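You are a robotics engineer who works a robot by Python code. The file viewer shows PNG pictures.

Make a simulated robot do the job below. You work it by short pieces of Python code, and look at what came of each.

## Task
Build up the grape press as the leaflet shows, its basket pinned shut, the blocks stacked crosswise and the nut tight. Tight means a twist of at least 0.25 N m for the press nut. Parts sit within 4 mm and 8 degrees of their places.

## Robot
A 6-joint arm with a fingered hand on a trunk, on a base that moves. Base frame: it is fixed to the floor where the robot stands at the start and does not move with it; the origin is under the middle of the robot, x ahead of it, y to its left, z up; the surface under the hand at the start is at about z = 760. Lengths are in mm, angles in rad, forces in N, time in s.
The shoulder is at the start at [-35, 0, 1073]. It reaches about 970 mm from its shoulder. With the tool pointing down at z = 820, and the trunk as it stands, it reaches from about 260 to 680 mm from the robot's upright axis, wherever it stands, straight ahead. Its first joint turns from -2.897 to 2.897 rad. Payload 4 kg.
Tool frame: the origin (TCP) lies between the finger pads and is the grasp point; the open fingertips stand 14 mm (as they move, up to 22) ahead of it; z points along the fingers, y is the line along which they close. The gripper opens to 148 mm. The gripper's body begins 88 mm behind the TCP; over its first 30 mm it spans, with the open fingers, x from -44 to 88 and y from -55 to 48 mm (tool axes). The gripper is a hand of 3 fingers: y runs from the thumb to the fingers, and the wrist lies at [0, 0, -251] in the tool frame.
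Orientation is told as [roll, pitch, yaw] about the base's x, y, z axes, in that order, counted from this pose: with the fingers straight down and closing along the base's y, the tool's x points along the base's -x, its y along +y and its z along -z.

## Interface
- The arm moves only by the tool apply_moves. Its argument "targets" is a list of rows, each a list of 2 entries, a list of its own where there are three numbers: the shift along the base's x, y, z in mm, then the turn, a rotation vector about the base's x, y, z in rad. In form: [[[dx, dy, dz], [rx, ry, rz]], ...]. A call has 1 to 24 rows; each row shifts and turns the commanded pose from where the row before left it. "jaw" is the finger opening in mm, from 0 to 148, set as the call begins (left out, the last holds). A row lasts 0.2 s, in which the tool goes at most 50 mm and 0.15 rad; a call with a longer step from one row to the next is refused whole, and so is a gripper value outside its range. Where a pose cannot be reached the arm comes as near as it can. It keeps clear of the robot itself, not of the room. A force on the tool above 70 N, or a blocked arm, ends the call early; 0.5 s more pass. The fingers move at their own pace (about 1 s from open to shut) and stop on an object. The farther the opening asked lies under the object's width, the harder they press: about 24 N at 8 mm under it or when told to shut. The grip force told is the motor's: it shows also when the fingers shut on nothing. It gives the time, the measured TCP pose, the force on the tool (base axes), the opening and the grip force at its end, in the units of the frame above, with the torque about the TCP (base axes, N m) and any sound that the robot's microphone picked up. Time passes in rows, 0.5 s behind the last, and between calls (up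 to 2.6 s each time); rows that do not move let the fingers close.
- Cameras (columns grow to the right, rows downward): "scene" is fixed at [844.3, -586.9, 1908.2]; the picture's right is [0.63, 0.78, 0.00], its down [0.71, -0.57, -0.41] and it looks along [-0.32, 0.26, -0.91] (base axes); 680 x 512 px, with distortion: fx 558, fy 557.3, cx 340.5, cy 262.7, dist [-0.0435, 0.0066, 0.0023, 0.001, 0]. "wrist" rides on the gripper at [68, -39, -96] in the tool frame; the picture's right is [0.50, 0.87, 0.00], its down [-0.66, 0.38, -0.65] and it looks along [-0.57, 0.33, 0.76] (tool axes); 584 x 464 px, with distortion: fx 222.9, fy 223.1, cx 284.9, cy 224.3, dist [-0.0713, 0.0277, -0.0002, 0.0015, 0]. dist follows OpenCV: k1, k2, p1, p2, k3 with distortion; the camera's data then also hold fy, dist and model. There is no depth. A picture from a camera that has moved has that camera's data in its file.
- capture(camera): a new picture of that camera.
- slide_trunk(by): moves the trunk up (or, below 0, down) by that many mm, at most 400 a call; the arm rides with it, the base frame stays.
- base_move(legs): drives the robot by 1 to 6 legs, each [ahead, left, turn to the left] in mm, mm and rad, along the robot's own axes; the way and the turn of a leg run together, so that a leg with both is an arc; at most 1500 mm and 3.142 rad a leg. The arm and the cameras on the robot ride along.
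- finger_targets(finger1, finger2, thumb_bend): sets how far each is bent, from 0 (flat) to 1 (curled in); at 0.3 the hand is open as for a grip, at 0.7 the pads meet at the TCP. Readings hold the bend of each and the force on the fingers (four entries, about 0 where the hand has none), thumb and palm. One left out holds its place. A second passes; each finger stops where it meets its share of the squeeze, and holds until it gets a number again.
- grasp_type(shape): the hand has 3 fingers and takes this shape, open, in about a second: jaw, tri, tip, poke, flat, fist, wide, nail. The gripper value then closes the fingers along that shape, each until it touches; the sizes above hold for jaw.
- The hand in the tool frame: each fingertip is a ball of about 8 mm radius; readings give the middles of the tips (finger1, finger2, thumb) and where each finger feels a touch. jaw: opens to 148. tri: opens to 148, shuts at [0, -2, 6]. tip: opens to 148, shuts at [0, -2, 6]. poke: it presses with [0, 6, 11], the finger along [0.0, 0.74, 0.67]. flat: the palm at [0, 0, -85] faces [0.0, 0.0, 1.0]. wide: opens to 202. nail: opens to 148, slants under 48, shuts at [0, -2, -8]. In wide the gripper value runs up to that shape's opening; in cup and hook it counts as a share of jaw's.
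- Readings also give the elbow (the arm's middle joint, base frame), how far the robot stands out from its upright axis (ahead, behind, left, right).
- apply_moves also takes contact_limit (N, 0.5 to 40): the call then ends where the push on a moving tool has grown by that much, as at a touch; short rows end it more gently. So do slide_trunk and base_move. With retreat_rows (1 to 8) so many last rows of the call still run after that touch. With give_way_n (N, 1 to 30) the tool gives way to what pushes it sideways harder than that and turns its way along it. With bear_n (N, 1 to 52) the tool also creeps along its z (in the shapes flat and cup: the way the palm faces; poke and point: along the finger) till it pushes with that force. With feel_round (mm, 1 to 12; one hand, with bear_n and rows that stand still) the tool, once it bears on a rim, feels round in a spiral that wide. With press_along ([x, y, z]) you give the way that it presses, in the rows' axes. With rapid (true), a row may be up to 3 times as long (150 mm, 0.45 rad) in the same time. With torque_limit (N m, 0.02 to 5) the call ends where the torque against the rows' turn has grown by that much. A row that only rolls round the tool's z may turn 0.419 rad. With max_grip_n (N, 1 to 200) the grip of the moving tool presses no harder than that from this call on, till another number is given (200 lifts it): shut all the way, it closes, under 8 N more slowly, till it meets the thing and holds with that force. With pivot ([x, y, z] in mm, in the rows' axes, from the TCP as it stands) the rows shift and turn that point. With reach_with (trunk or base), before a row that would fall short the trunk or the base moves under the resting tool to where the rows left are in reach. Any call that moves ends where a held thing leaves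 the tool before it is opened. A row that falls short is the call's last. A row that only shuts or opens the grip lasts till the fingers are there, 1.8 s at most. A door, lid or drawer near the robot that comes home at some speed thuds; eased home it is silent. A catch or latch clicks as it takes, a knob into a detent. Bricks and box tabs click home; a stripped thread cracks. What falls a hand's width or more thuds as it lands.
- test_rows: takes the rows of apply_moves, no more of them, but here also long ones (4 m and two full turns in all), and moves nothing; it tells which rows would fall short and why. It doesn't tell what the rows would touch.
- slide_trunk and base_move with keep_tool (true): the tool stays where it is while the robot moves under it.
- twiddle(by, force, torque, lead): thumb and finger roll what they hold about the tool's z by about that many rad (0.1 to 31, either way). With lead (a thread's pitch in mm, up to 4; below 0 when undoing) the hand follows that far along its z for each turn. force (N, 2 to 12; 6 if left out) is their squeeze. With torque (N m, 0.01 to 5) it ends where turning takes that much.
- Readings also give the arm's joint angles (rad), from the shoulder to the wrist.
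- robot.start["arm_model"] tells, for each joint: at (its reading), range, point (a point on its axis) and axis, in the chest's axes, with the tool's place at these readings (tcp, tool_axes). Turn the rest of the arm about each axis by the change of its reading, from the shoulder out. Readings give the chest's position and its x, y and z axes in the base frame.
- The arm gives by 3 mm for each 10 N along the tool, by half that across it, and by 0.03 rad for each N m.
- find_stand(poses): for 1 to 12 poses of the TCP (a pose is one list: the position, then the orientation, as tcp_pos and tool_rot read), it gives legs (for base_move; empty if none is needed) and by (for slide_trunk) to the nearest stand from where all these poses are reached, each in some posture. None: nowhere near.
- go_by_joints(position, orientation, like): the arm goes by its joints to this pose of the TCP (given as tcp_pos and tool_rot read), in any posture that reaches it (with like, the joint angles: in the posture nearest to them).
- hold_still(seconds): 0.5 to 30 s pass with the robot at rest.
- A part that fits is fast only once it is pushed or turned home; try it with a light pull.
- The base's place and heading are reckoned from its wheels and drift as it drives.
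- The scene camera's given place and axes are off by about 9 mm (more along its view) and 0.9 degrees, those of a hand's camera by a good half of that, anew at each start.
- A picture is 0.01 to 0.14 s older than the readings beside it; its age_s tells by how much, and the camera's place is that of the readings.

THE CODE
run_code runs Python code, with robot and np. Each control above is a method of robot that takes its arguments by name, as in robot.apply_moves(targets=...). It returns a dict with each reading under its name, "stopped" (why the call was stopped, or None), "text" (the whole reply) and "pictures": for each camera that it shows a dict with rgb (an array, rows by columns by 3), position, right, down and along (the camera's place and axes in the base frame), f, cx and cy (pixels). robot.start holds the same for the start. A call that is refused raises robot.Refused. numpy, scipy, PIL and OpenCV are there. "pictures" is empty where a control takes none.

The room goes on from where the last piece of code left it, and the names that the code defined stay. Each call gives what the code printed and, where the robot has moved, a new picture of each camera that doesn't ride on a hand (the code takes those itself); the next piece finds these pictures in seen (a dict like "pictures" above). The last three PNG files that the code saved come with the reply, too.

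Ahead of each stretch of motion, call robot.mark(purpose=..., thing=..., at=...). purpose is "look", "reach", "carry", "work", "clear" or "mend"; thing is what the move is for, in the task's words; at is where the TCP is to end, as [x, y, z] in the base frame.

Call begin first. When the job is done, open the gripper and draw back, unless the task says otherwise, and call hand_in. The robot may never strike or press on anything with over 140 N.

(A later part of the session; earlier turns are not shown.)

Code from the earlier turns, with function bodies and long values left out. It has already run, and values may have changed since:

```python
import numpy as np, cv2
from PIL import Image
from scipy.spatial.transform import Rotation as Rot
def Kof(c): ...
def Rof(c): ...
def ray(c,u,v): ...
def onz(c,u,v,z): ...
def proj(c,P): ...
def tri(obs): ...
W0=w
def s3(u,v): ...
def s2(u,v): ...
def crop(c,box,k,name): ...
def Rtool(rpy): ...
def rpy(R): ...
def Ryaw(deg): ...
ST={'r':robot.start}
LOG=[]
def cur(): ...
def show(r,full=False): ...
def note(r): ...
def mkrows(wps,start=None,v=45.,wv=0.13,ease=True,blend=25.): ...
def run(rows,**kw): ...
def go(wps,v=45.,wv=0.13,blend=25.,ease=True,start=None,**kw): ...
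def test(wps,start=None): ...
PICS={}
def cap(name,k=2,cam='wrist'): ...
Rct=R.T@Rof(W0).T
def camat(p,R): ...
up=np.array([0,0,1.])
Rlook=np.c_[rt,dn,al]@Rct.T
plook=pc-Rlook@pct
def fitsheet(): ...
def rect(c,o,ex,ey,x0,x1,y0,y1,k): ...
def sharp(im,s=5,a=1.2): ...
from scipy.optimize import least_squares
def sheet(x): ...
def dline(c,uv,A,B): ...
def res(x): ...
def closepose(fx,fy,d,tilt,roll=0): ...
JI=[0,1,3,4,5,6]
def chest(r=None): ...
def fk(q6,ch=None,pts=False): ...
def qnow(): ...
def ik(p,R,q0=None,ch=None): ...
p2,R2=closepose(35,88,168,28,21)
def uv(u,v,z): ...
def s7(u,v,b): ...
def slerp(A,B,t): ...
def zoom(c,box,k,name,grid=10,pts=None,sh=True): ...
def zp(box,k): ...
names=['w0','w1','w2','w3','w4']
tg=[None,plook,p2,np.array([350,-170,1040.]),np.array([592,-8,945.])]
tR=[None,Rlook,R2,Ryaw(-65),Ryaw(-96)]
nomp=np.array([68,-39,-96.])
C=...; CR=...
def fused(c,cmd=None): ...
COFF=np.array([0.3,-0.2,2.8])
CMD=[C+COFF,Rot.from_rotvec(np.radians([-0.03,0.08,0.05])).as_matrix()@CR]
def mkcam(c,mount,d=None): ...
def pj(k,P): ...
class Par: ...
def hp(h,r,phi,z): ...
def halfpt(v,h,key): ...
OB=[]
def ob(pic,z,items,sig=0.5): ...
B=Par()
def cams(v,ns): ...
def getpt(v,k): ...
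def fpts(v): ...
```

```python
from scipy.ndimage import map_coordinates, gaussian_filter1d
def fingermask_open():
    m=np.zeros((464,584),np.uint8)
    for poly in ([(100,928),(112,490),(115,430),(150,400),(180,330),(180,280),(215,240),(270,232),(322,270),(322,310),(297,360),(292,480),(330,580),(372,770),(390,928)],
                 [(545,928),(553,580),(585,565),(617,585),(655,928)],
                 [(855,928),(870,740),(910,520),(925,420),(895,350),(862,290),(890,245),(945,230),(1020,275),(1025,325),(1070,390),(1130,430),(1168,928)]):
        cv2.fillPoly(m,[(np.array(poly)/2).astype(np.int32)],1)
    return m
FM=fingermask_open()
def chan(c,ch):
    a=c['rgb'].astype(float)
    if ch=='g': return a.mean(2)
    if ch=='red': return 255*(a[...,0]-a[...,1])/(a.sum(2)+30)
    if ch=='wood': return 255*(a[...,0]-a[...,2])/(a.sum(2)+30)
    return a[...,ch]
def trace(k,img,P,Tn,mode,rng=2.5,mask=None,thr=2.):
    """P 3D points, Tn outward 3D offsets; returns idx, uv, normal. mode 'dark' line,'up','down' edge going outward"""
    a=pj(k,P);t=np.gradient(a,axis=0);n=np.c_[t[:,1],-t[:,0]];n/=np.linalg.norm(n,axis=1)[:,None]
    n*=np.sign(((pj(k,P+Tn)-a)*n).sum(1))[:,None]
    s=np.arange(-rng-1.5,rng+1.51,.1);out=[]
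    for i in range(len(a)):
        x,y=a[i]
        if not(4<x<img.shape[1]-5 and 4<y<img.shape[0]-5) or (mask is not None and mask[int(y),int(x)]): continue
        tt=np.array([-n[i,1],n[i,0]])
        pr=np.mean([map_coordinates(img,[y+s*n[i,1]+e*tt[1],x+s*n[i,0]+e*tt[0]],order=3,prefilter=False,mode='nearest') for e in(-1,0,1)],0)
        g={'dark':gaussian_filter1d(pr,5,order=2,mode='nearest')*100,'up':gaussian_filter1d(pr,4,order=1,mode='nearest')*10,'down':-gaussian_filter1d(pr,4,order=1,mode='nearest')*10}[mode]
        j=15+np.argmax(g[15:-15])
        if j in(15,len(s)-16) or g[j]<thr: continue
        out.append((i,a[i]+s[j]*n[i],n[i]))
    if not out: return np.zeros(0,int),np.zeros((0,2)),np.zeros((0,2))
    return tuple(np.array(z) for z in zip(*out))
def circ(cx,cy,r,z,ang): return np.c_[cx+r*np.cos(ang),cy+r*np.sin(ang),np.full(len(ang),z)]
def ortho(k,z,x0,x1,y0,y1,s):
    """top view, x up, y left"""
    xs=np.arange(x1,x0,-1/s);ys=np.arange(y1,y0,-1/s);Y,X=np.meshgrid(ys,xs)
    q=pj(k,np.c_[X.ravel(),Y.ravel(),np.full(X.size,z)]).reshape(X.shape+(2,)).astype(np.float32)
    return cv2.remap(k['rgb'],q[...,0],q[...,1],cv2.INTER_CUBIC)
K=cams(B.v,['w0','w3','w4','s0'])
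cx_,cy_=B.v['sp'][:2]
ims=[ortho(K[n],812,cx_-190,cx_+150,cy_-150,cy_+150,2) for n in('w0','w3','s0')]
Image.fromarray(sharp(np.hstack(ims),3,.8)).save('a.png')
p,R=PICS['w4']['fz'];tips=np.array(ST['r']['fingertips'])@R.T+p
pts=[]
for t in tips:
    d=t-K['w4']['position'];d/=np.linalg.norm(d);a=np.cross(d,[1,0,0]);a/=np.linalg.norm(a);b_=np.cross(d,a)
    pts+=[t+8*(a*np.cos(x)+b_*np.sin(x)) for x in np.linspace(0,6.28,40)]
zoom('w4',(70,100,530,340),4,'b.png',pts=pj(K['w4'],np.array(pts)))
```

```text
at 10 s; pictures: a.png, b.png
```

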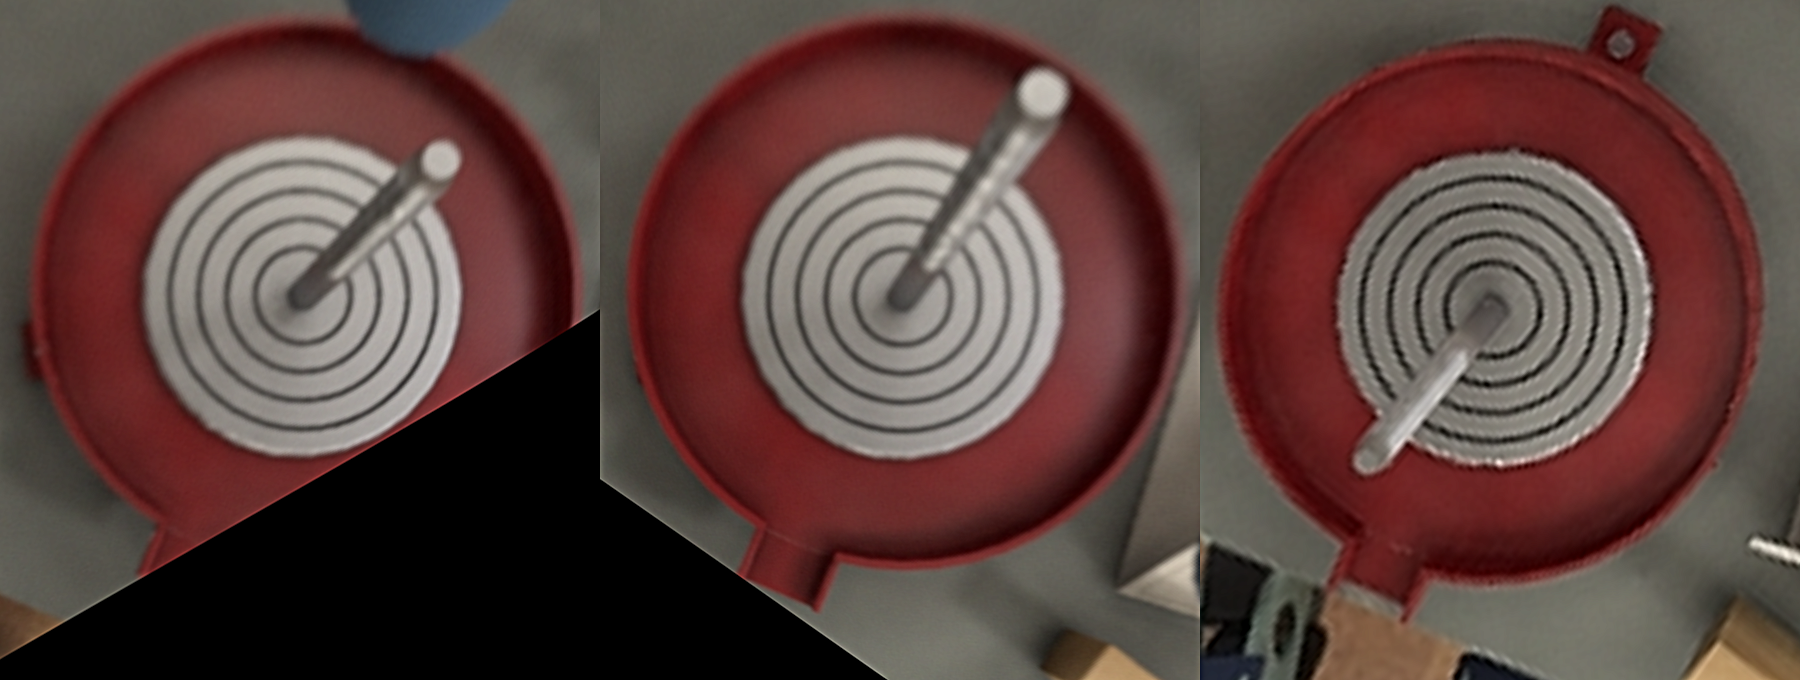

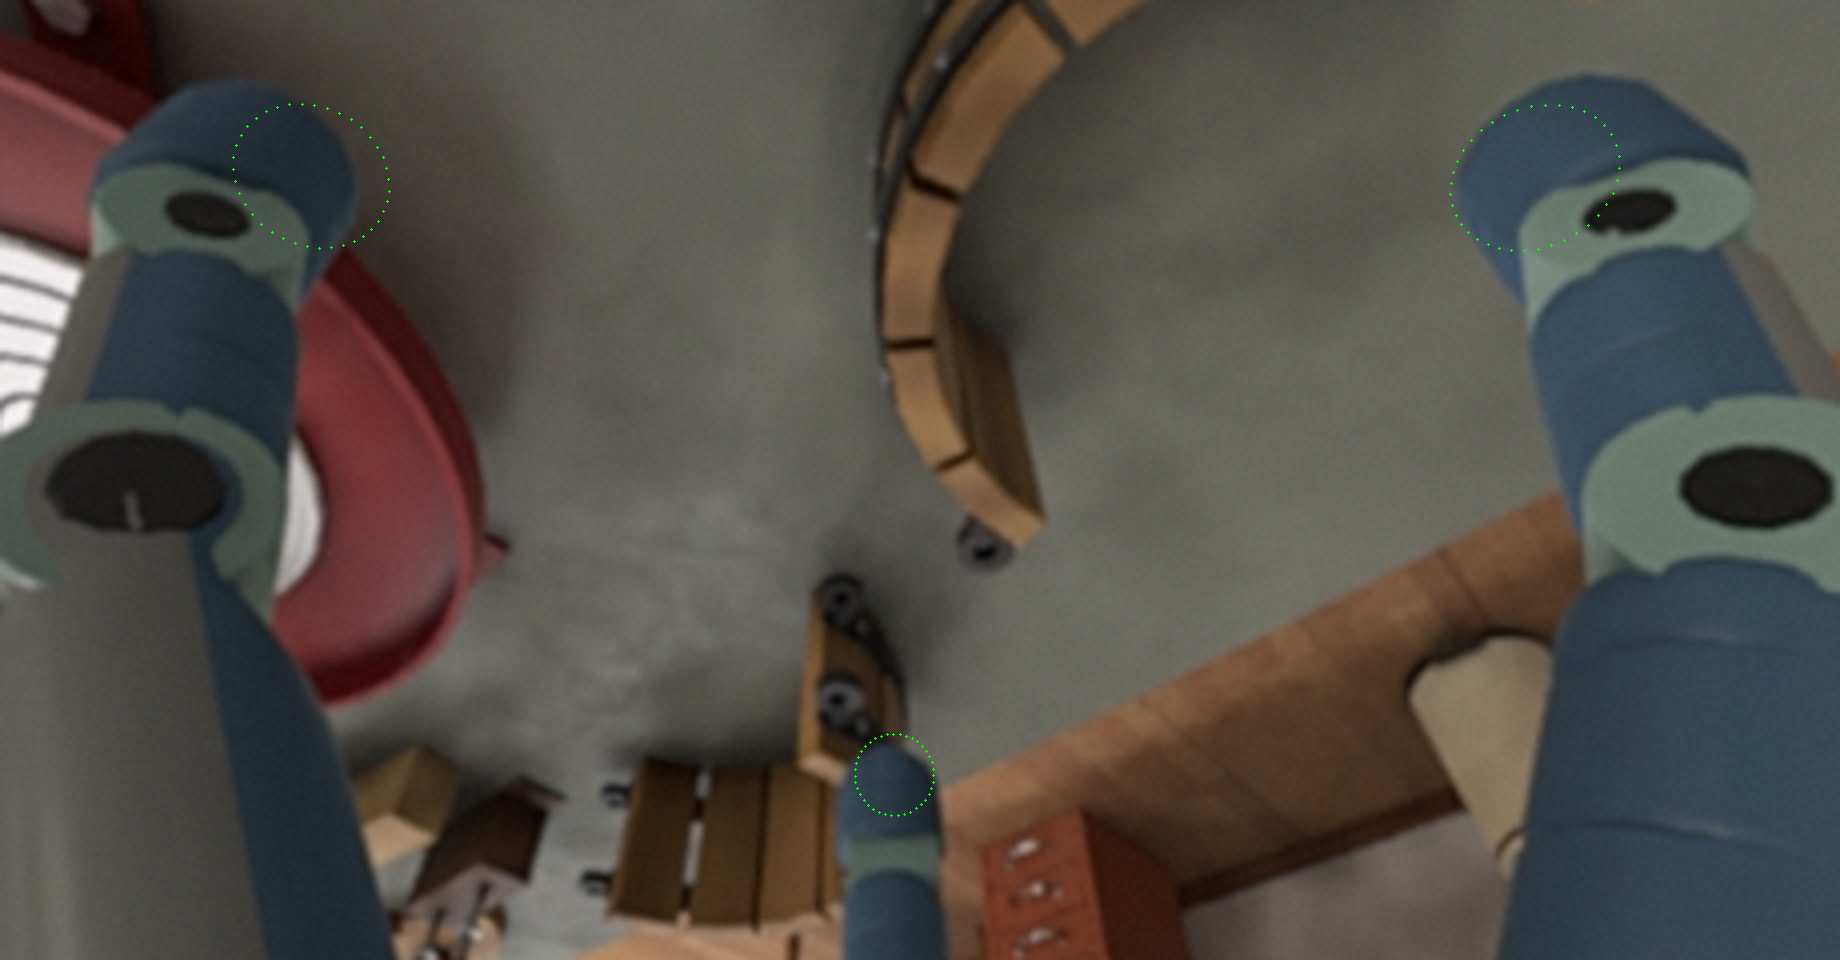

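```python
B.add('pc',B.v['sp'][:2]);B.add('zd',803);B.add('rr',[24,38,52,66]);B.add('rim',[133,818])
B.add('fd1',[84,-8,9.5],[8,8,1.5]);B.add('fd2',[78,-35,11],[8,8,1.5])
zf=zp((70,100),4);FD=[('fd1',0,zf(208,214)),('fd2',0,zf(135,481)),('fd1',1,zf(1630,210)),('fd2',1,zf(1756,486))]
F2=[(zf(893,855),[82,-6]),(s2(590,707),[76,-33]),(s2(597,860),[55,-75])]
def toolcam(mw):
    M=Rct@Rot.from_rotvec(np.radians(mw[3:])).as_matrix()
    k={q:W0[q] for q in('f','fy','cx','cy','dist')};k.update(position=np.array([68.3,-38.4,-96.6])+Rct@mw[:3],M=M);return k
def ffing(v):
    k=toolcam(v['mw']);r=[]
    for n,s,q in FD:
        a,z,l=v[n]; P=[l,-a,z] if s==0 else [a*.866+l*.5,a*.5-l*.866,z]
        r.append((pj(k,P)[0]-q)/.8)
    for q,(a,z) in F2: r.append([(pj(k,[-a*.866,a*.5,z])[0,0]-q[0])/.8])
    return r
ang=np.radians(np.arange(0,360,5.))
def spindlemask(k,v,pc=None,zd=None):
    m=np.zeros(k['rgb'].shape[:2],np.uint8);pc=v['pc'] if pc is None else pc
    for z in np.linspace(v['zd'][0],v['sp'][2],30):
        P=circ(*pc,12,z,ang[::4])
        if ((P-k['position'])@k['M'][:,2]).min()<20: continue
        q=pj(k,P)
        if np.abs(q).max()<1500: cv2.fillConvexPoly(m,cv2.convexHull(q.astype(np.int32)),1)
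    return m
def getrings(v,ns,rng=2.):
    K=cams(v,ns);out=[]
    for n in ns:
        k=K[n];m=spindlemask(k,v)
        if n[0]=='w': m|=PICS[n].get('mask',FM)
        g=chan(k,'g')
        for j in range(4):
            P=circ(*v['pc'],v['rr'][j],v['zd'][0],ang);i,q,nn=trace(k,g,P,np.c_[np.cos(ang),np.sin(ang),0*ang],'dark',rng,m,1.5)
            if len(i): out.append((n,j,ang[i],q,nn))
    return out
def frings(v):
    K=cams(v,set(o[0] for o in RG));return [((pj(K[n],circ(*v['pc'],v['rr'][j],v['zd'][0],a))-q)*nn).sum(1)/.6 for n,j,a,q,nn in RG]
OB=[o for o in OB if not(o[0]=='w4' and o[1][-1]=='o' and o[1][3]=='g')]
def fall(v): return fpts(v)+ffing(v)+frings(v)+[(v['pc']-v['sp'][:2])/.1]
for it in range(3):
    RG=getrings(B.v,['w0','w3','w4','s0'],2.2 if it==0 else 1.5);o_=B.solve(fall,[n for n in B.v if n!='rim'])
B.show()
print([(n,j,len(a),round(float(np.std(r)*.6),2)) for (n,j,a,q,nn),r in zip(RG,frings(B.v))]);print(ffing(B.v))
```

```text
mw [-5.65, -2.07, 5.43, 0.06, -0.21, 0.05] ± [0.25, 1.64, 1.83, 0.1, 0.09, 0.08]
ms [4.31, 11.66, -3.62, 1.0, 0.28, 0.83] ± [2.76, 3.57, 3.33, 0.16, 0.13, 0.12]
dw0 [0.23, 0.12, 1.0, -0.05, -0.0, 0.0] ± [0.42, 0.49, 0.43, 0.06, 0.06, 0.06]
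dw3 [-0.03, 0.2, -0.89, 0.04, -0.04, -0.05] ± [0.41, 0.44, 0.4, 0.06, 0.06, 0.06]
dw4 [-0.28, -0.3, -0.12, -0.02, 0.03, 0.07] ± [0.47, 0.46, 0.42, 0.06, 0.07, 0.06]
zt [763.66] ± [3.17]
hg [80.07, 90.98, 87.55, 107.54, 88.7] ± [0.29, 0.36, 2.61, 0.34, 0.24]
ze [15.31, 65.32, 22.83, 73.14] ± [2.66, 2.63, 2.62, 2.58]
h1 [632.42, -293.97, -12.45] ± [0.76, 0.81, 0.19]
h2 [684.63, 5.38, 171.19] ± [0.76, 0.73, 0.14]
sp [392.15, -204.84, 963.94] ± [0.59, 0.51, 2.47]
pin1 [535.53, -508.14, 873.45] ± [1.17, 1.28, 2.65]
pin2 [554.23, -461.24, 874.33] ± [1.12, 1.2, 2.64]
bolt [568.65, -436.1, 768.68] ± [1.08, 1.16, 2.74]
stFR [420.07, -389.26, 766.19] ± [0.99, 1.16, 2.85]
redhole [451.84, 38.56, 789.51] ± [0.87, 0.97, 2.87]
T1 [448.48, 447.26, 763.66] ± [1.73, 2.95, 3.17]
T2 [1009.47, 204.32, 763.67] ± [1.92, 2.5, 3.17]
pc [392.19, -204.85] ± [0.58, 0.51]
zd [803.63] ± [2.43]
rr [24.18, 38.72, 53.21, 67.76] ± [0.1, 0.12, 0.14, 0.17]
rim [133.0, 818.0] ± 0
fd1 [77.84, -16.34, 7.7] ± [1.22, 2.86, 1.35]
fd2 [65.27, -49.48, 10.37] ± [0.96, 2.48, 1.33]
[('w0', 0, 57, 0.06), ('w0', 1, 63, 0.05), ('w0', 2, 65, 0.06), ('w0', 3, 67, 0.08), ('w3', 0, 57, 0.06), ('w3', 1, 62, 0.07), ('w3', 2, 65, 0.07), ('w3', 3, 65, 0.07), ('w4', 1, 4, 0.6), ('w4', 2, 5, 0.9), ('w4', 3, 4, 0.84), ('s0', 0, 32, 0.67), ('s0', 1, 35, 0.74), ('s0', 2, 39, 0.72), ('s0', 3, 44, 0.73)]
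[array([ 1.3, -0.3]), array([0. , 0.8]), array([1.1, 0.1]), array([ 0. , -0.9]), [np.float64(-0.5231356687134792)], [np.float64(-1.560566632408964)], [np.float64(-1.8032855347031784)]]
at 10 s; pictures: none, as the robot has not moved
```

```python
def pressmodel(v):
    P=[circ(*v['pc'],r,v['zd'][0],ang) for r in list(v['rr'])+[79.5]]+[circ(*v['pc'],6,v['sp'][2],ang[::6]),circ(*v['pc'],*v['rim'],ang)]
    return np.vstack(P)
K=cams(B.v,['w0','w3','w4','s0'])
zoom('s0',(275,160,410,295),9,'a.png',pts=pj(K['s0'],pressmodel(B.v)))
zoom('w4',(0,70,210,310),5,'b.png',pts=pj(K['w4'],pressmodel(B.v)))
zoom('w3',(180,0,400,230),5,'c.png',pts=pj(K['w3'],pressmodel(B.v)))
```

```text
at 10 s; pictures: a.png, b.png, c.png
```

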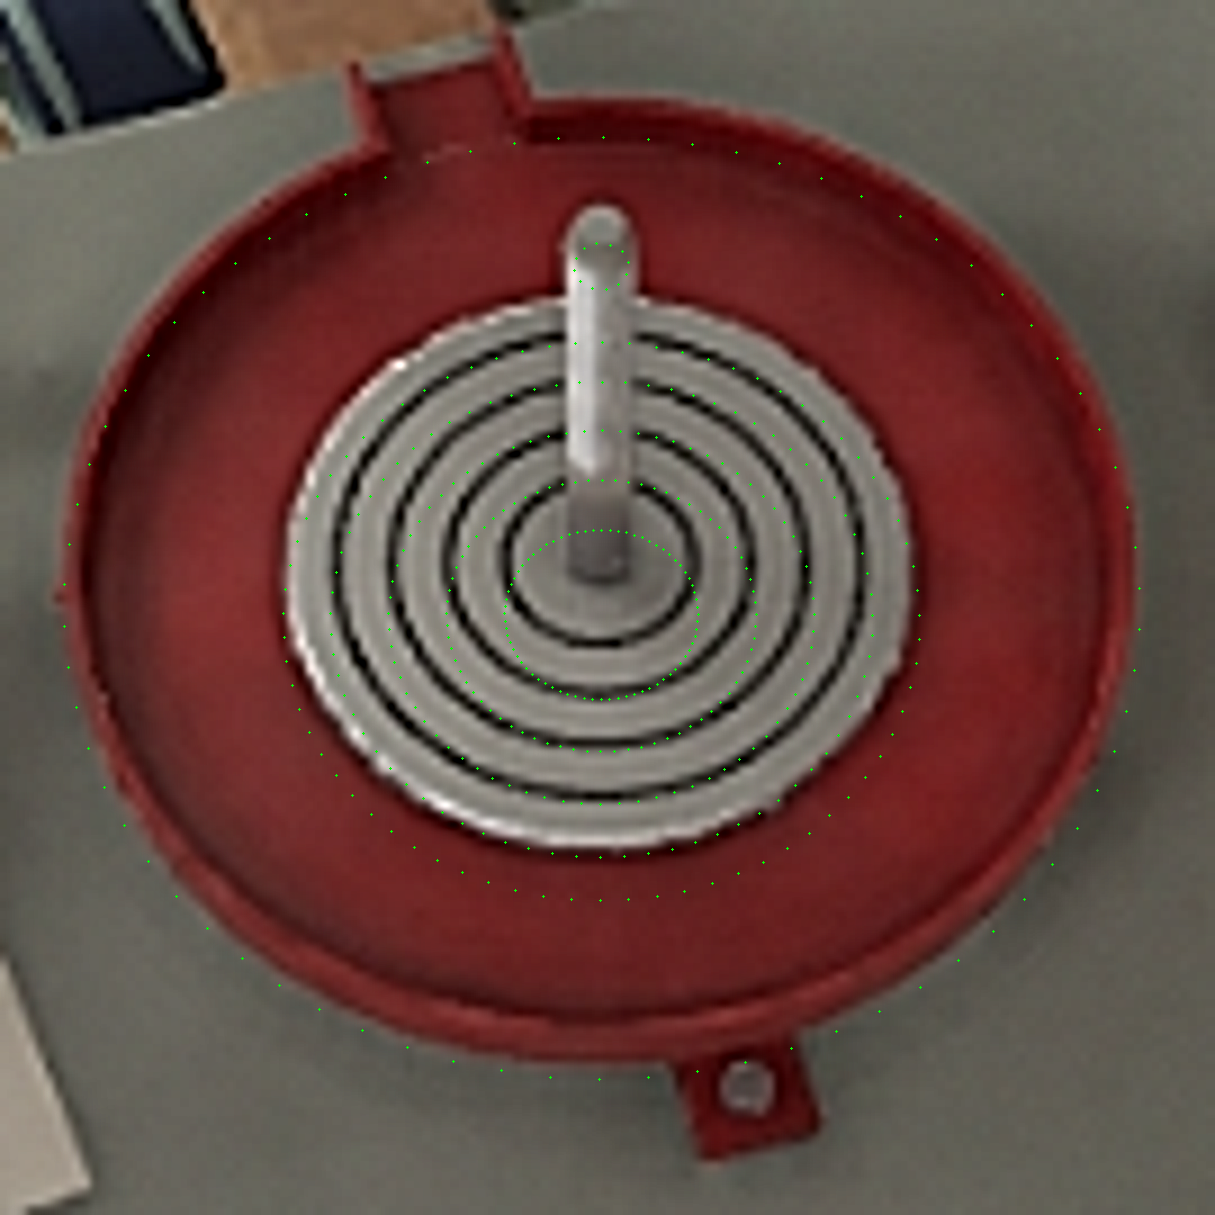

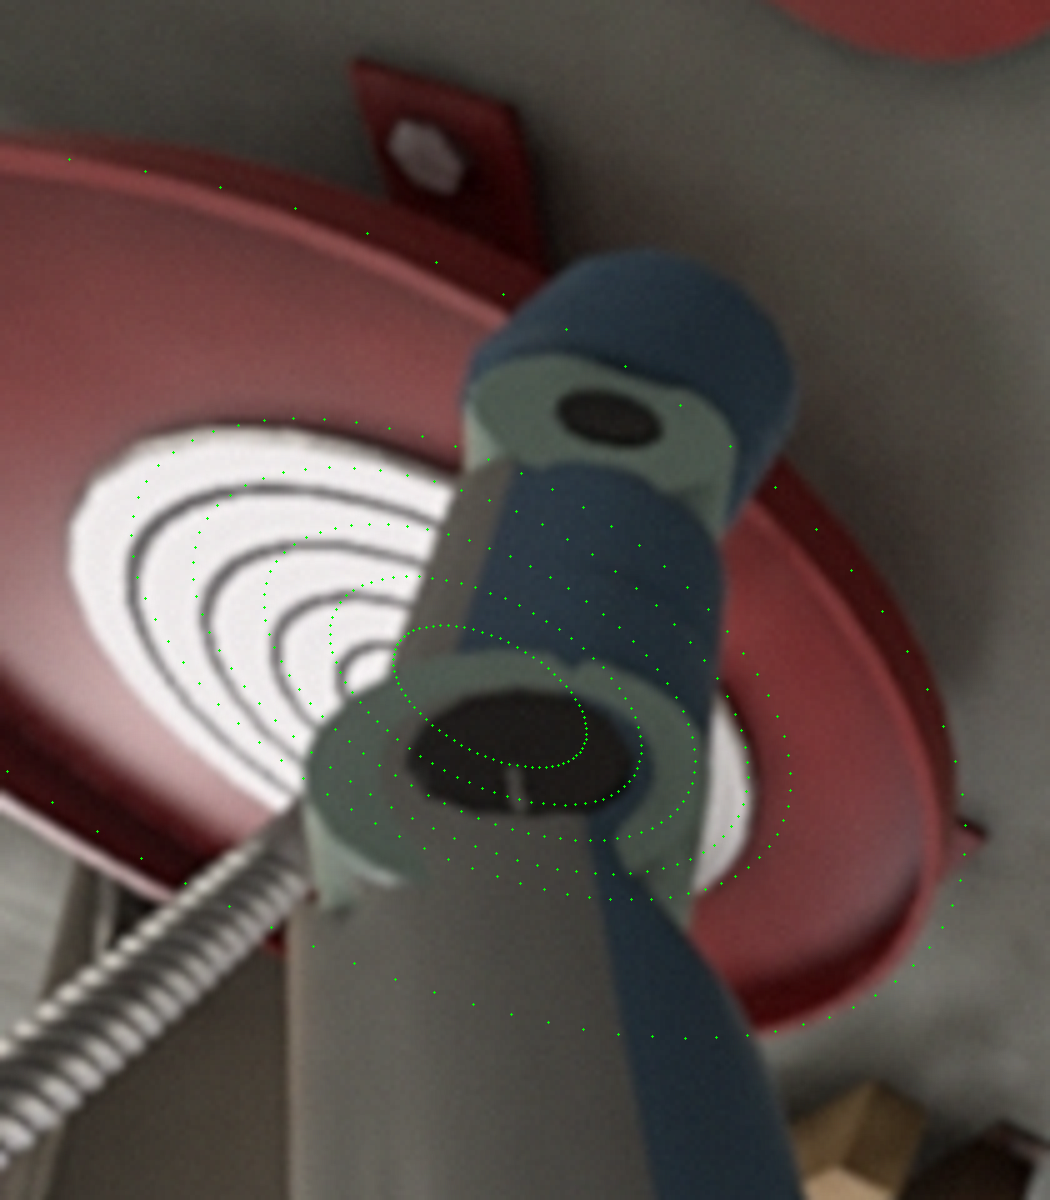

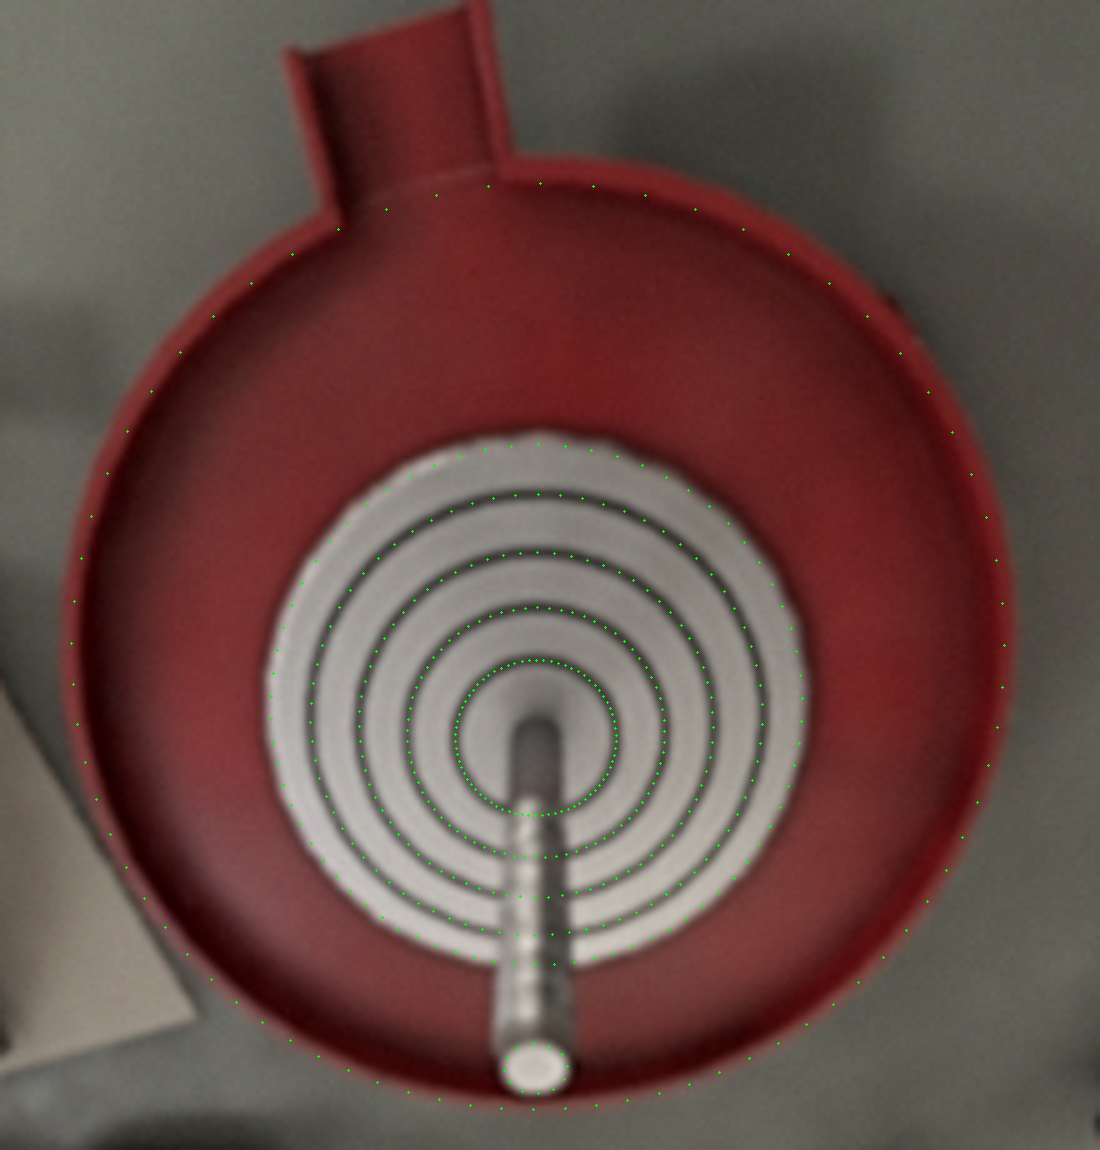

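```python
OB=[o for o in OB if not(o[0]=='s0' and o[1]=='sp')]
ob('s0',zp((275,160),9),{'sp':(602,232),'disc':(600,563),'foot':(746,1087)},0.35)
ob('w3',zp((180,0),5),{'disc':(536,741)},0.3)
B.add('disc',[387,-203,820]);B.add('foot',[505,-255,772]);B.add('fz_',0)
ob('w4',zp((0,70),5),{'foot':(985,835)},50)
def f1(v): return fpts(v)+ffing(v)+[(v['disc'][:2]-v['sp'][:2])/.1,(v['foot'][2]-v['zt'][0]-8)/4]
B.solve(f1,[n for n in B.v if n not in('rim','pc','zd','rr','fz_')]);print(B.v['disc'],B.v['sp'])
B.v['pc']=B.v['sp'][:2].copy();B.v['zd'][0]=B.v['disc'][2];B.v['rr']*=(1137-B.v['zd'][0])/(1137-803.6)
def fall(v): return f1(v)+frings(v)+[(v['pc']-v['sp'][:2])/.1,(v['zd']-v['disc'][2])/.5]
for it in range(3):
    RG=getrings(B.v,['w0','w3','w4','s0'],2.2 if it==0 else 1.5);o_=B.solve(fall,[n for n in B.v if n not in('rim','fz_')])
B.show()
print([(n,j,len(a),round(float(np.std(r)*.6),2)) for (n,j,a,q,nn),r in zip(RG,frings(B.v))]);print(ffing(B.v))
for o__,r in zip(OB,fpts(B.v)):
    if np.abs(r).max()>1.8: print(o__[:2],r*o__[3])
B.v['rim']=np.array([127,835.])
K=cams(B.v,['w0','w3','w4','s0'])
zoom('s0',(275,160,410,295),7,'a.png',pts=pj(K['s0'],pressmodel(B.v)))
zoom('w4',(0,70,210,310),4,'b.png',pts=pj(K['w4'],pressmodel(B.v)))
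zoom('w3',(180,0,400,230),4,'c.png',pts=pj(K['w3'],pressmodel(B.v)))
```

```text
[ 387.  -202.   815.9] [ 387.  -202.   969.5]
mw [-5.73, -3.52, 4.21, -0.03, -0.21, 0.05] ± [0.25, 1.63, 1.82, 0.1, 0.09, 0.08]
ms [-1.71, 0.65, -6.34, 0.41, 0.56, 0.67] ± [2.61, 3.33, 3.24, 0.15, 0.12, 0.11]
dw0 [-0.11, 0.1, 0.33, -0.02, 0.01, 0.06] ± [0.41, 0.49, 0.42, 0.06, 0.06, 0.06]
dw3 [0.13, 0.11, -0.34, 0.01, -0.04, -0.06] ± [0.4, 0.43, 0.39, 0.06, 0.06, 0.06]
dw4 [-0.02, -0.19, -0.0, -0.01, 0.04, 0.02] ± [0.46, 0.45, 0.41, 0.06, 0.06, 0.06]
zt [761.33] ± [3.18]
hg [80.63, 91.52, 88.77, 108.11, 88.67] ± [0.28, 0.35, 2.64, 0.33, 0.24]
ze [16.22, 66.58, 24.41, 74.72] ± [2.69, 2.66, 2.65, 2.61]
h1 [632.52, -294.2, -12.32] ± [0.75, 0.79, 0.19]
h2 [685.11, 6.49, 171.2] ± [0.76, 0.72, 0.13]
sp [387.17, -201.61, 969.82] ± [0.57, 0.49, 2.43]
pin1 [535.71, -509.39, 873.59] ± [1.15, 1.25, 2.65]
pin2 [554.42, -462.31, 874.45] ± [1.11, 1.18, 2.64]
bolt [569.46, -437.38, 767.21] ± [1.06, 1.15, 2.73]
stFR [420.21, -390.89, 763.89] ± [0.99, 1.14, 2.87]
redhole [451.94, 39.77, 786.27] ± [0.87, 0.97, 2.87]
T1 [448.73, 448.45, 761.32] ± [1.74, 2.96, 3.19]
T2 [1012.84, 209.05, 761.35] ± [1.93, 2.52, 3.19]
pc [387.15, -201.59] ± [0.56, 0.49]
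zd [816.86] ± [2.41]
rr [23.34, 37.37, 51.35, 65.35] ± [0.09, 0.11, 0.13, 0.15]
rim [133.0, 818.0] ± 0
fd1 [79.61, -14.7, 7.93] ± [1.19, 2.86, 1.35]
fd2 [66.8, -48.57, 10.68] ± [0.94, 2.48, 1.33]
disc [387.18, -201.61, 816.73] ± [0.57, 0.5, 2.45]
foot [504.26, -251.53, 769.32] ± [1.76, 1.71, 5.11]
fz_ [0.0] ± 0
[('w0', 0, 57, 0.05), ('w0', 1, 62, 0.06), ('w0', 2, 65, 0.06), ('w0', 3, 66, 0.07), ('w3', 0, 57, 0.06), ('w3', 1, 61, 0.06), ('w3', 2, 64, 0.06), ('w3', 3, 65, 0.06), ('w4', 0, 12, 0.1), ('w4', 1, 21, 0.12), ('w4', 2, 26, 0.09), ('w4', 3, 28, 0.09), ('s0', 0, 58, 0.05), ('s0', 1, 63, 0.07), ('s0', 2, 65, 0.08), ('s0', 3, 67, 0.07)]
[array([ 1.2, -0.3]), array([-0.1,  0.8]), array([1. , 0.2]), array([-0.1, -0.9]), [np.float64(-0.47976781269596813)], [np.float64(-1.5268298767320942)], [np.float64(-1.8155560758767564)]]
('w0', 'stFR') [-1.6  0.3]
('s0', 'h2.g1m') [ 1.  -1.4]
('s0', 'h2.g2m') [-0.3 -0.8]
at 10 s; pictures: a.png, b.png, c.png
```

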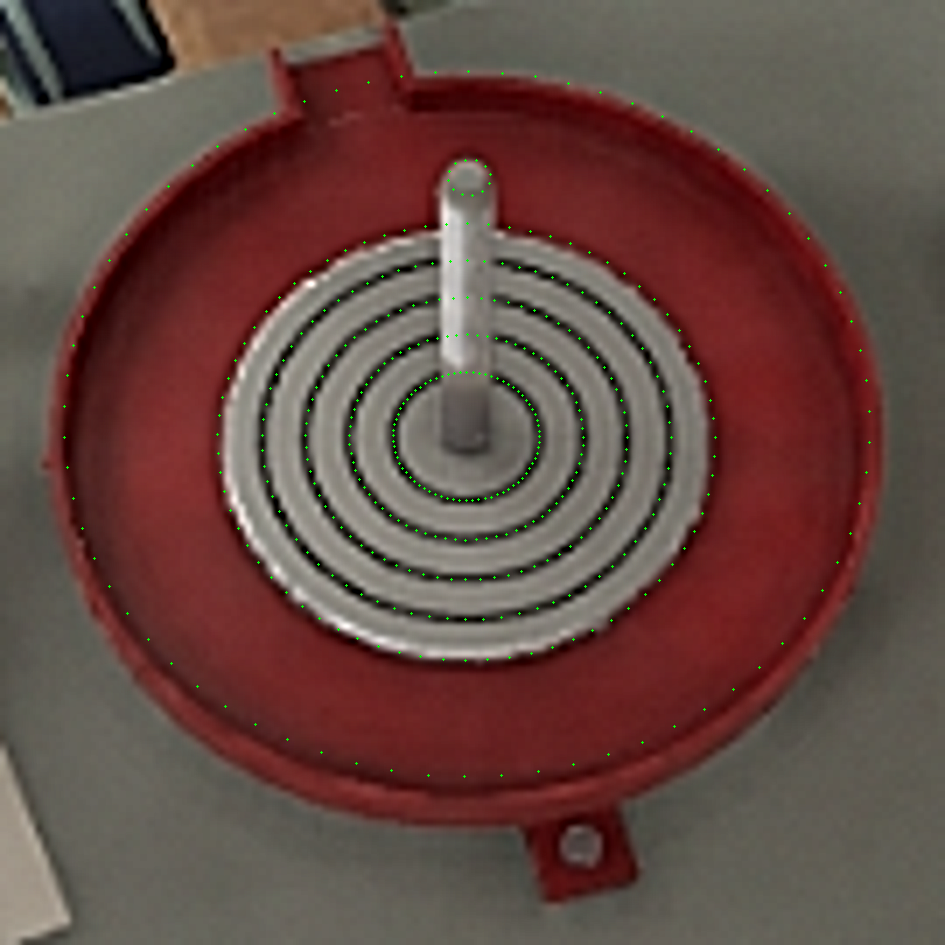

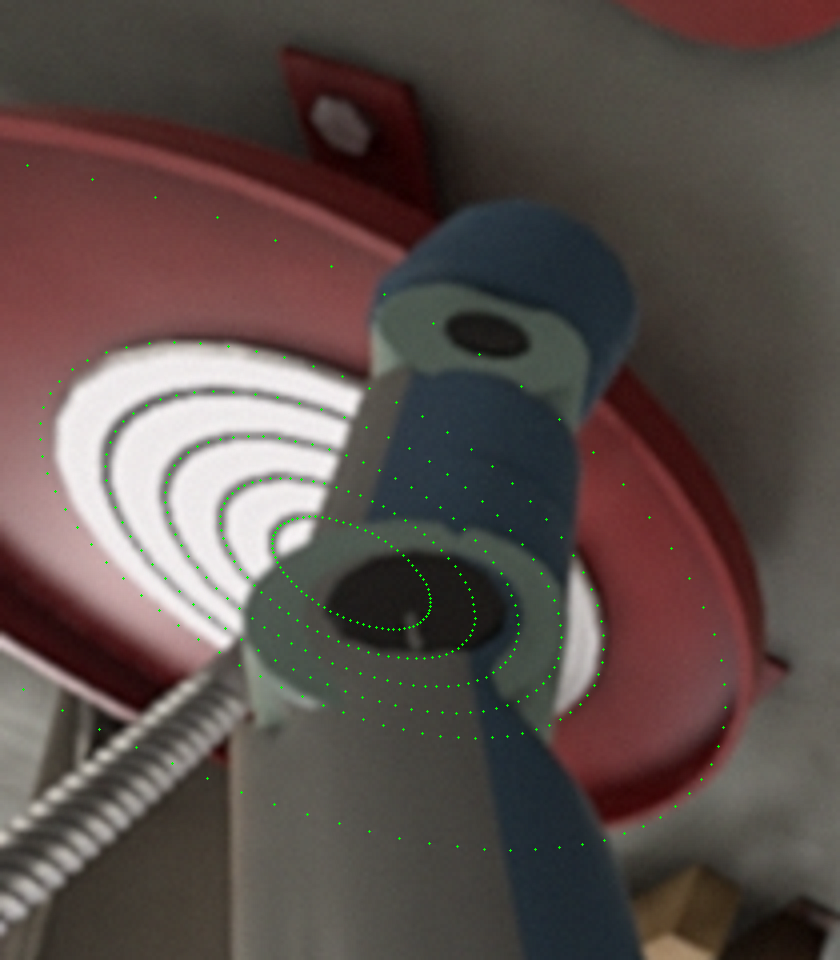

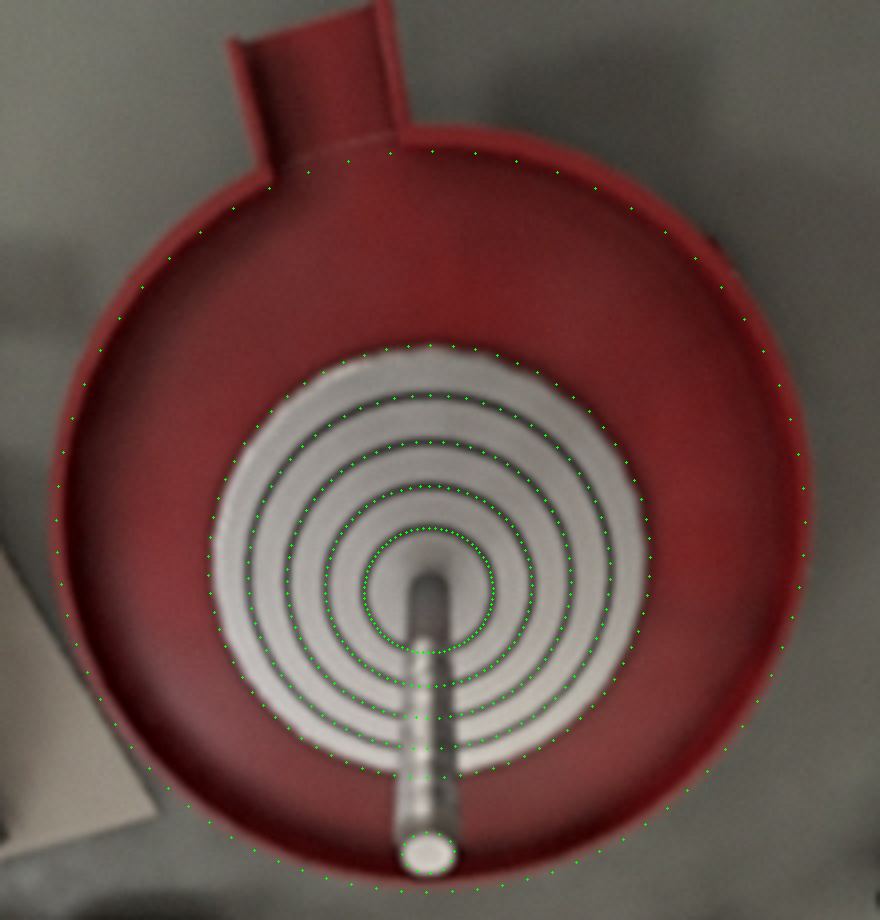

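```python
def est(r=None):
    r=r or ST['r'];p=np.array(r['tcp_pos']);R=Rtool(r['tool_rot']);pf,Rf=fk(np.array(r['joint angles'])[JI],chest(r))
    return (p+.8*(pf-np.array([1.8,-0.3,0.1])))/1.8,Rot.from_matrix(np.array([R,Rf])).mean().as_matrix()
def run(rows,**kw):
    for i in range(0,len(rows),24):
        r=robot.apply_moves(targets=rows[i:i+24],**kw); ST['r']=r;LOG.append(r)
        if r['stopped'] or 'bear_n' in kw or 'give_way_n' in kw:
            CMD[0],CMD[1]=est(r)
        else:
            for d,w_ in rows[i:i+24]: CMD[0]=CMD[0]+np.array(d);CMD[1]=Rot.from_rotvec(w_).as_matrix()@CMD[1]
        show(r);p,R=est(r);print('   est',p,'est-cmd',p-CMD[0],np.degrees(Rot.from_matrix(R@CMD[1].T).as_rotvec()).round(2).tolist())
        if r['stopped']: break
    return r
def go(wps,v=45.,wv=0.13,blend=25.,ease=True,tail=0,**kw):
    return run(mkrows(wps,start=tuple(CMD),v=v,wv=wv,blend=blend,ease=ease)+[[[0,0,0],[0,0,0]]]*tail,**kw)
def still(n=1,**kw): return run([[[0,0,0],[0,0,0]]]*n,**kw)
def cap(name,k=2,cam='wrist',usecmd=True,save=True):
    c=dict(robot.capture(camera=cam)['pictures'][cam]); c['tcp']=cur(); c['rd']=ST['r']; PICS[name]=c
    if cam=='wrist':
        c['cmd']=(CMD[0].copy(),CMD[1].copy()); f0=fused(c)
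        c['fz']=fused(c,c['cmd']) if usecmd and np.linalg.norm(f0[0]-CMD[0])<2 else f0
        print(name,'fused',c['fz'][0],np.degrees(rpy(c['fz'][1])).round(2).tolist(),'-cmd',f0[0]-CMD[0])
    if save:
        im=Image.fromarray(c['rgb']); im.resize((im.width*k,im.height*k),Image.BICUBIC).save(name+'.png')
    return c
def dirv(deg): return np.array([np.cos(np.radians(deg)),np.sin(np.radians(deg)),0])
h=B.v['h2'];inw=-dirv(h[2]);mid=hp(h,84,0,0);Rg=Ryaw(h[2]-180-90)
g2=mid+inw*5.5+up*820;print(g2,np.degrees(rpy(Rg)))
robot.mark(purpose='reach',thing='near basket half',at=g2.tolist())
go([(mid+inw*10.5+up*885,Rg)],v=30,jaw=52)
c=cap('w5');cap('s5',3,'scene',save=False);zoom('s5',(420,130,600,320),6,'a.png')
```

```text
[607.5  18.5 820. ] [  0.    0.  -98.8]
t 11.7 stop None pos [611.4, 17.6, 883.1] rpy° [  0.2  -0.2 -98.7] F [-1.0, 0.7, -0.5] M [0.02, 0.02, -0.01] gap 89.1 ff 0.1
   q [-0.03, 0.766, 0.0, 1.124, -0.012, 1.08, 0.19] tips [[39.6, 24.1, 6.0], [-40.4, 22.7, 6.6], [0.5, -54.6, 6.1]] fF [0.1, 0.0, 0.0, 0.0, 0.0, 0.0] base [2.7, -1.8, -0.001]
    ["joints allow a turn about the tool's z of: [2.793, -3.142]"]
   est [611.6  17.5 883.9] est-cmd [-0.9 -0.3 -1.1] [-0.28, -0.15, 0.01]
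w5 fused [611.9  17.8 884.1] [0.18, -0.23, -98.82] -cmd [-0.8  0.2 -1.3]
at 12 s; pictures: scene, w5.png, a.png
```

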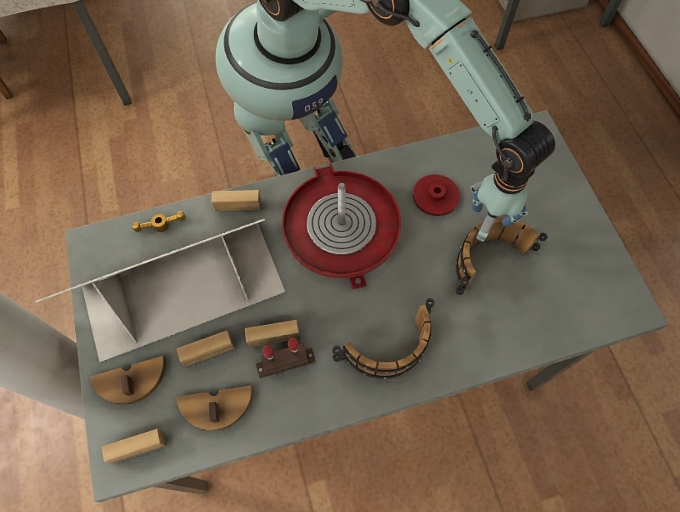

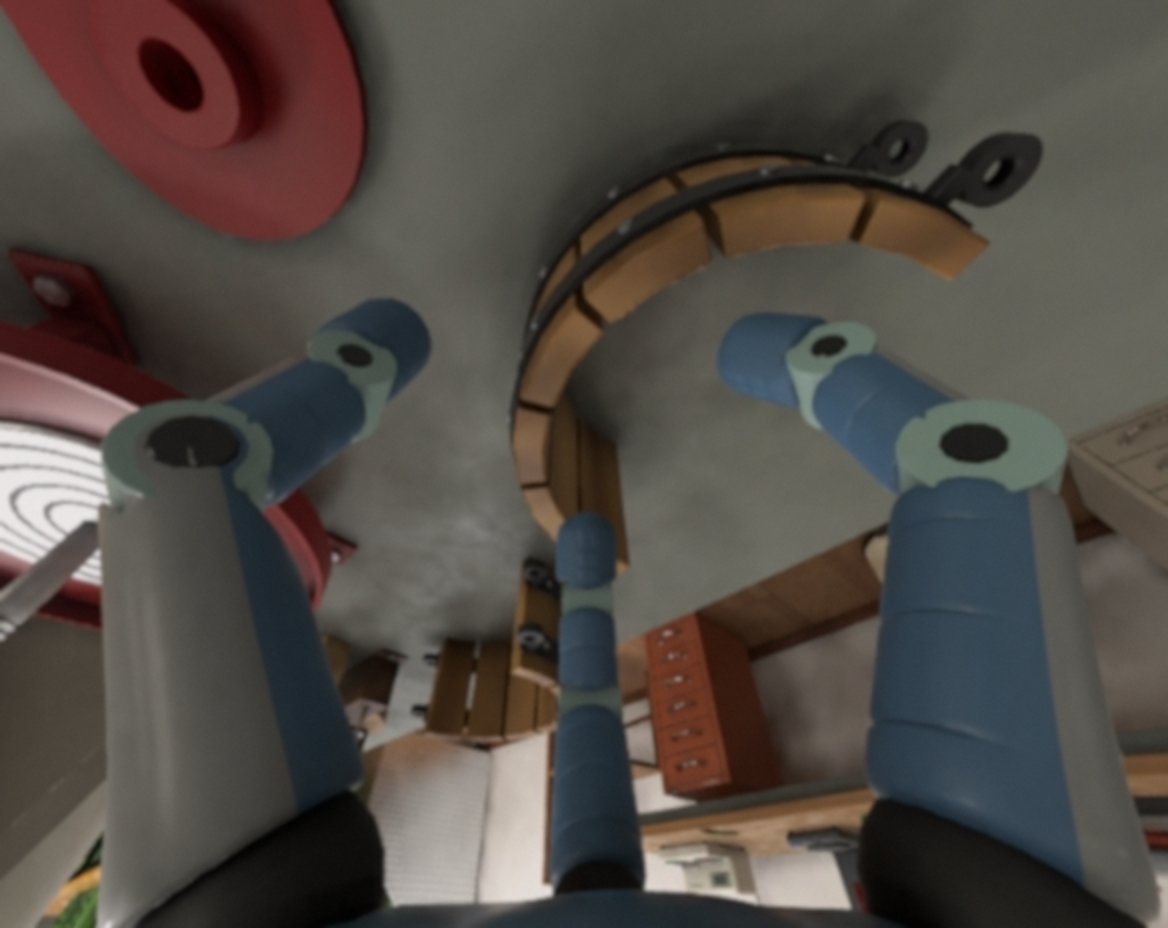

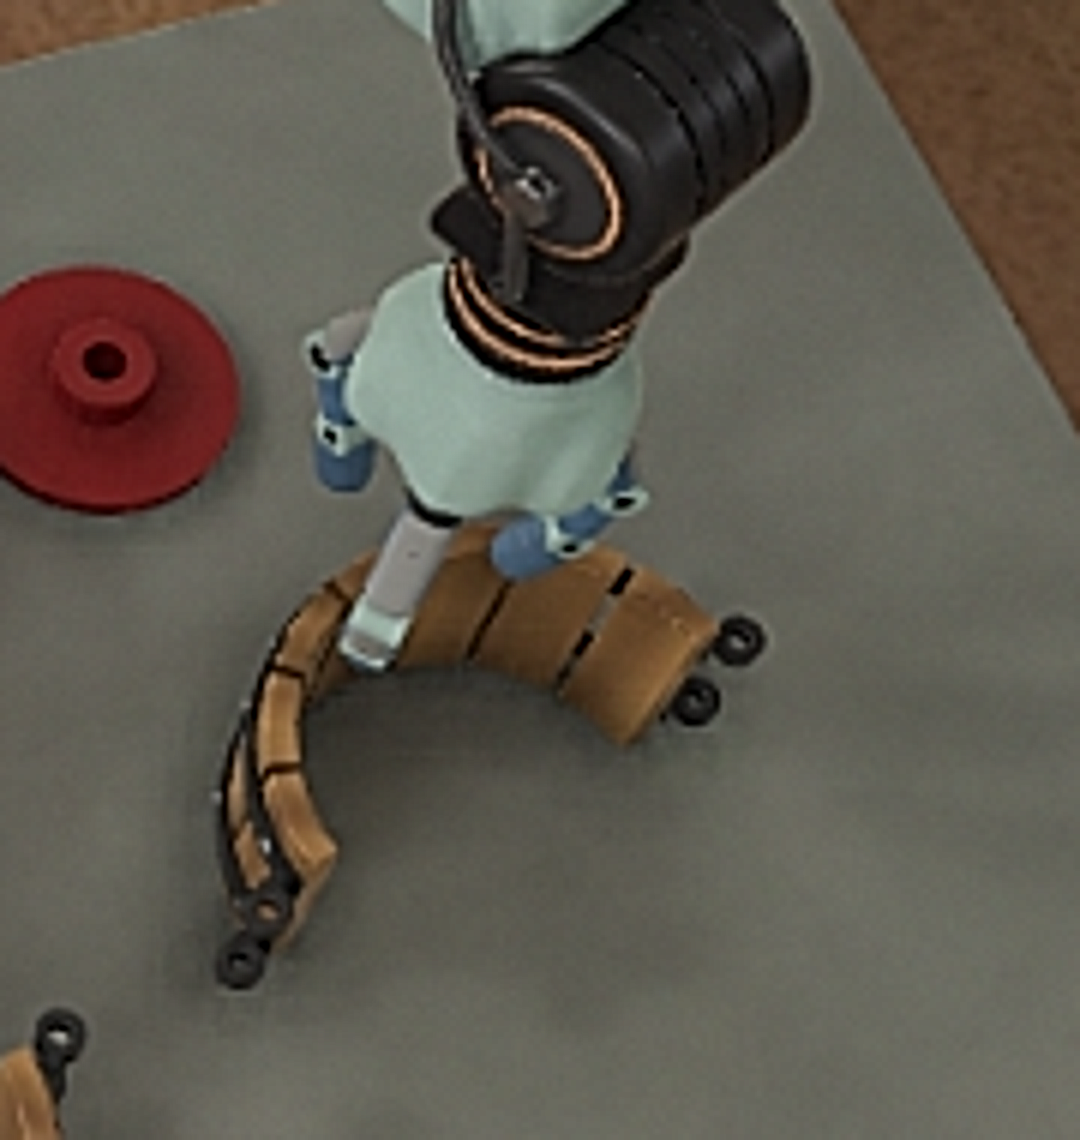

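```python
def halfmodel(v,h,dense=True):
    hh=v[h] if isinstance(h,str) else h;zt=v['zt'][0];Ri,Ro,H,Re,pe=v['hg'];P=[]
    for k in range(7):
        a0,a1=-90+k*180/7+1.2,-90+(k+1)*180/7-1.2
        for r in(Ri,Ro):
            A,B_=hp(hh,r,a0,zt+H),hp(hh,r,a1,zt+H);P+=[A+(B_-A)*t for t in np.linspace(0,1,6)]
    for i,ph in enumerate((-90,-90,90,90)):
        c_=hp(hh,Re,ph,zt+v['ze'][i]);P+=list(circ(c_[0],c_[1],4.5,c_[2],ang[::6]))+list(circ(c_[0],c_[1],10,c_[2],ang[::4]))
    return np.array(P)
k=mkcam(PICS['w5'],B.v['mw'])
zoom('w5',(240,40,540,330),4,'a.png',pts=pj(k,halfmodel(B.v,'h2')))
print(PICS['w5']['age_s'])
r=robot.hold_still(seconds=0.5);ST['r']=r;show(r);print(r['bend'],est(r)[0]-CMD[0])
c=cap('w6')
```

```text
0.028
t 12.7 stop None pos [611.2, 17.8, 883.1] rpy° [  0.2  -0.2 -98.7] F [-0.2, -0.6, -1.0] M [-0.02, -0.02, 0.01] gap 51.1 ff 0.0
   q [-0.031, 0.766, 0.0, 1.127, -0.012, 1.077, 0.19] tips [[28.9, 17.6, 7.0], [-29.2, 17.3, 5.5], [-0.1, -33.6, 5.4]] fF [0.1, 0.1, 0.0, 0.1, 0.0, 0.0] base [2.7, -1.8, -0.001]
    ['mean force: [-0.29, -0.17, -0.28]']
[0.56, 0.56, 0.56] [-1.2  0.1 -1.5]
w6 fused [611.7  18.1 883.9] [0.21, -0.22, -98.79] -cmd [-1.1  0.5 -1.6]
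at 13 s; pictures: scene, a.png, w6.png
```

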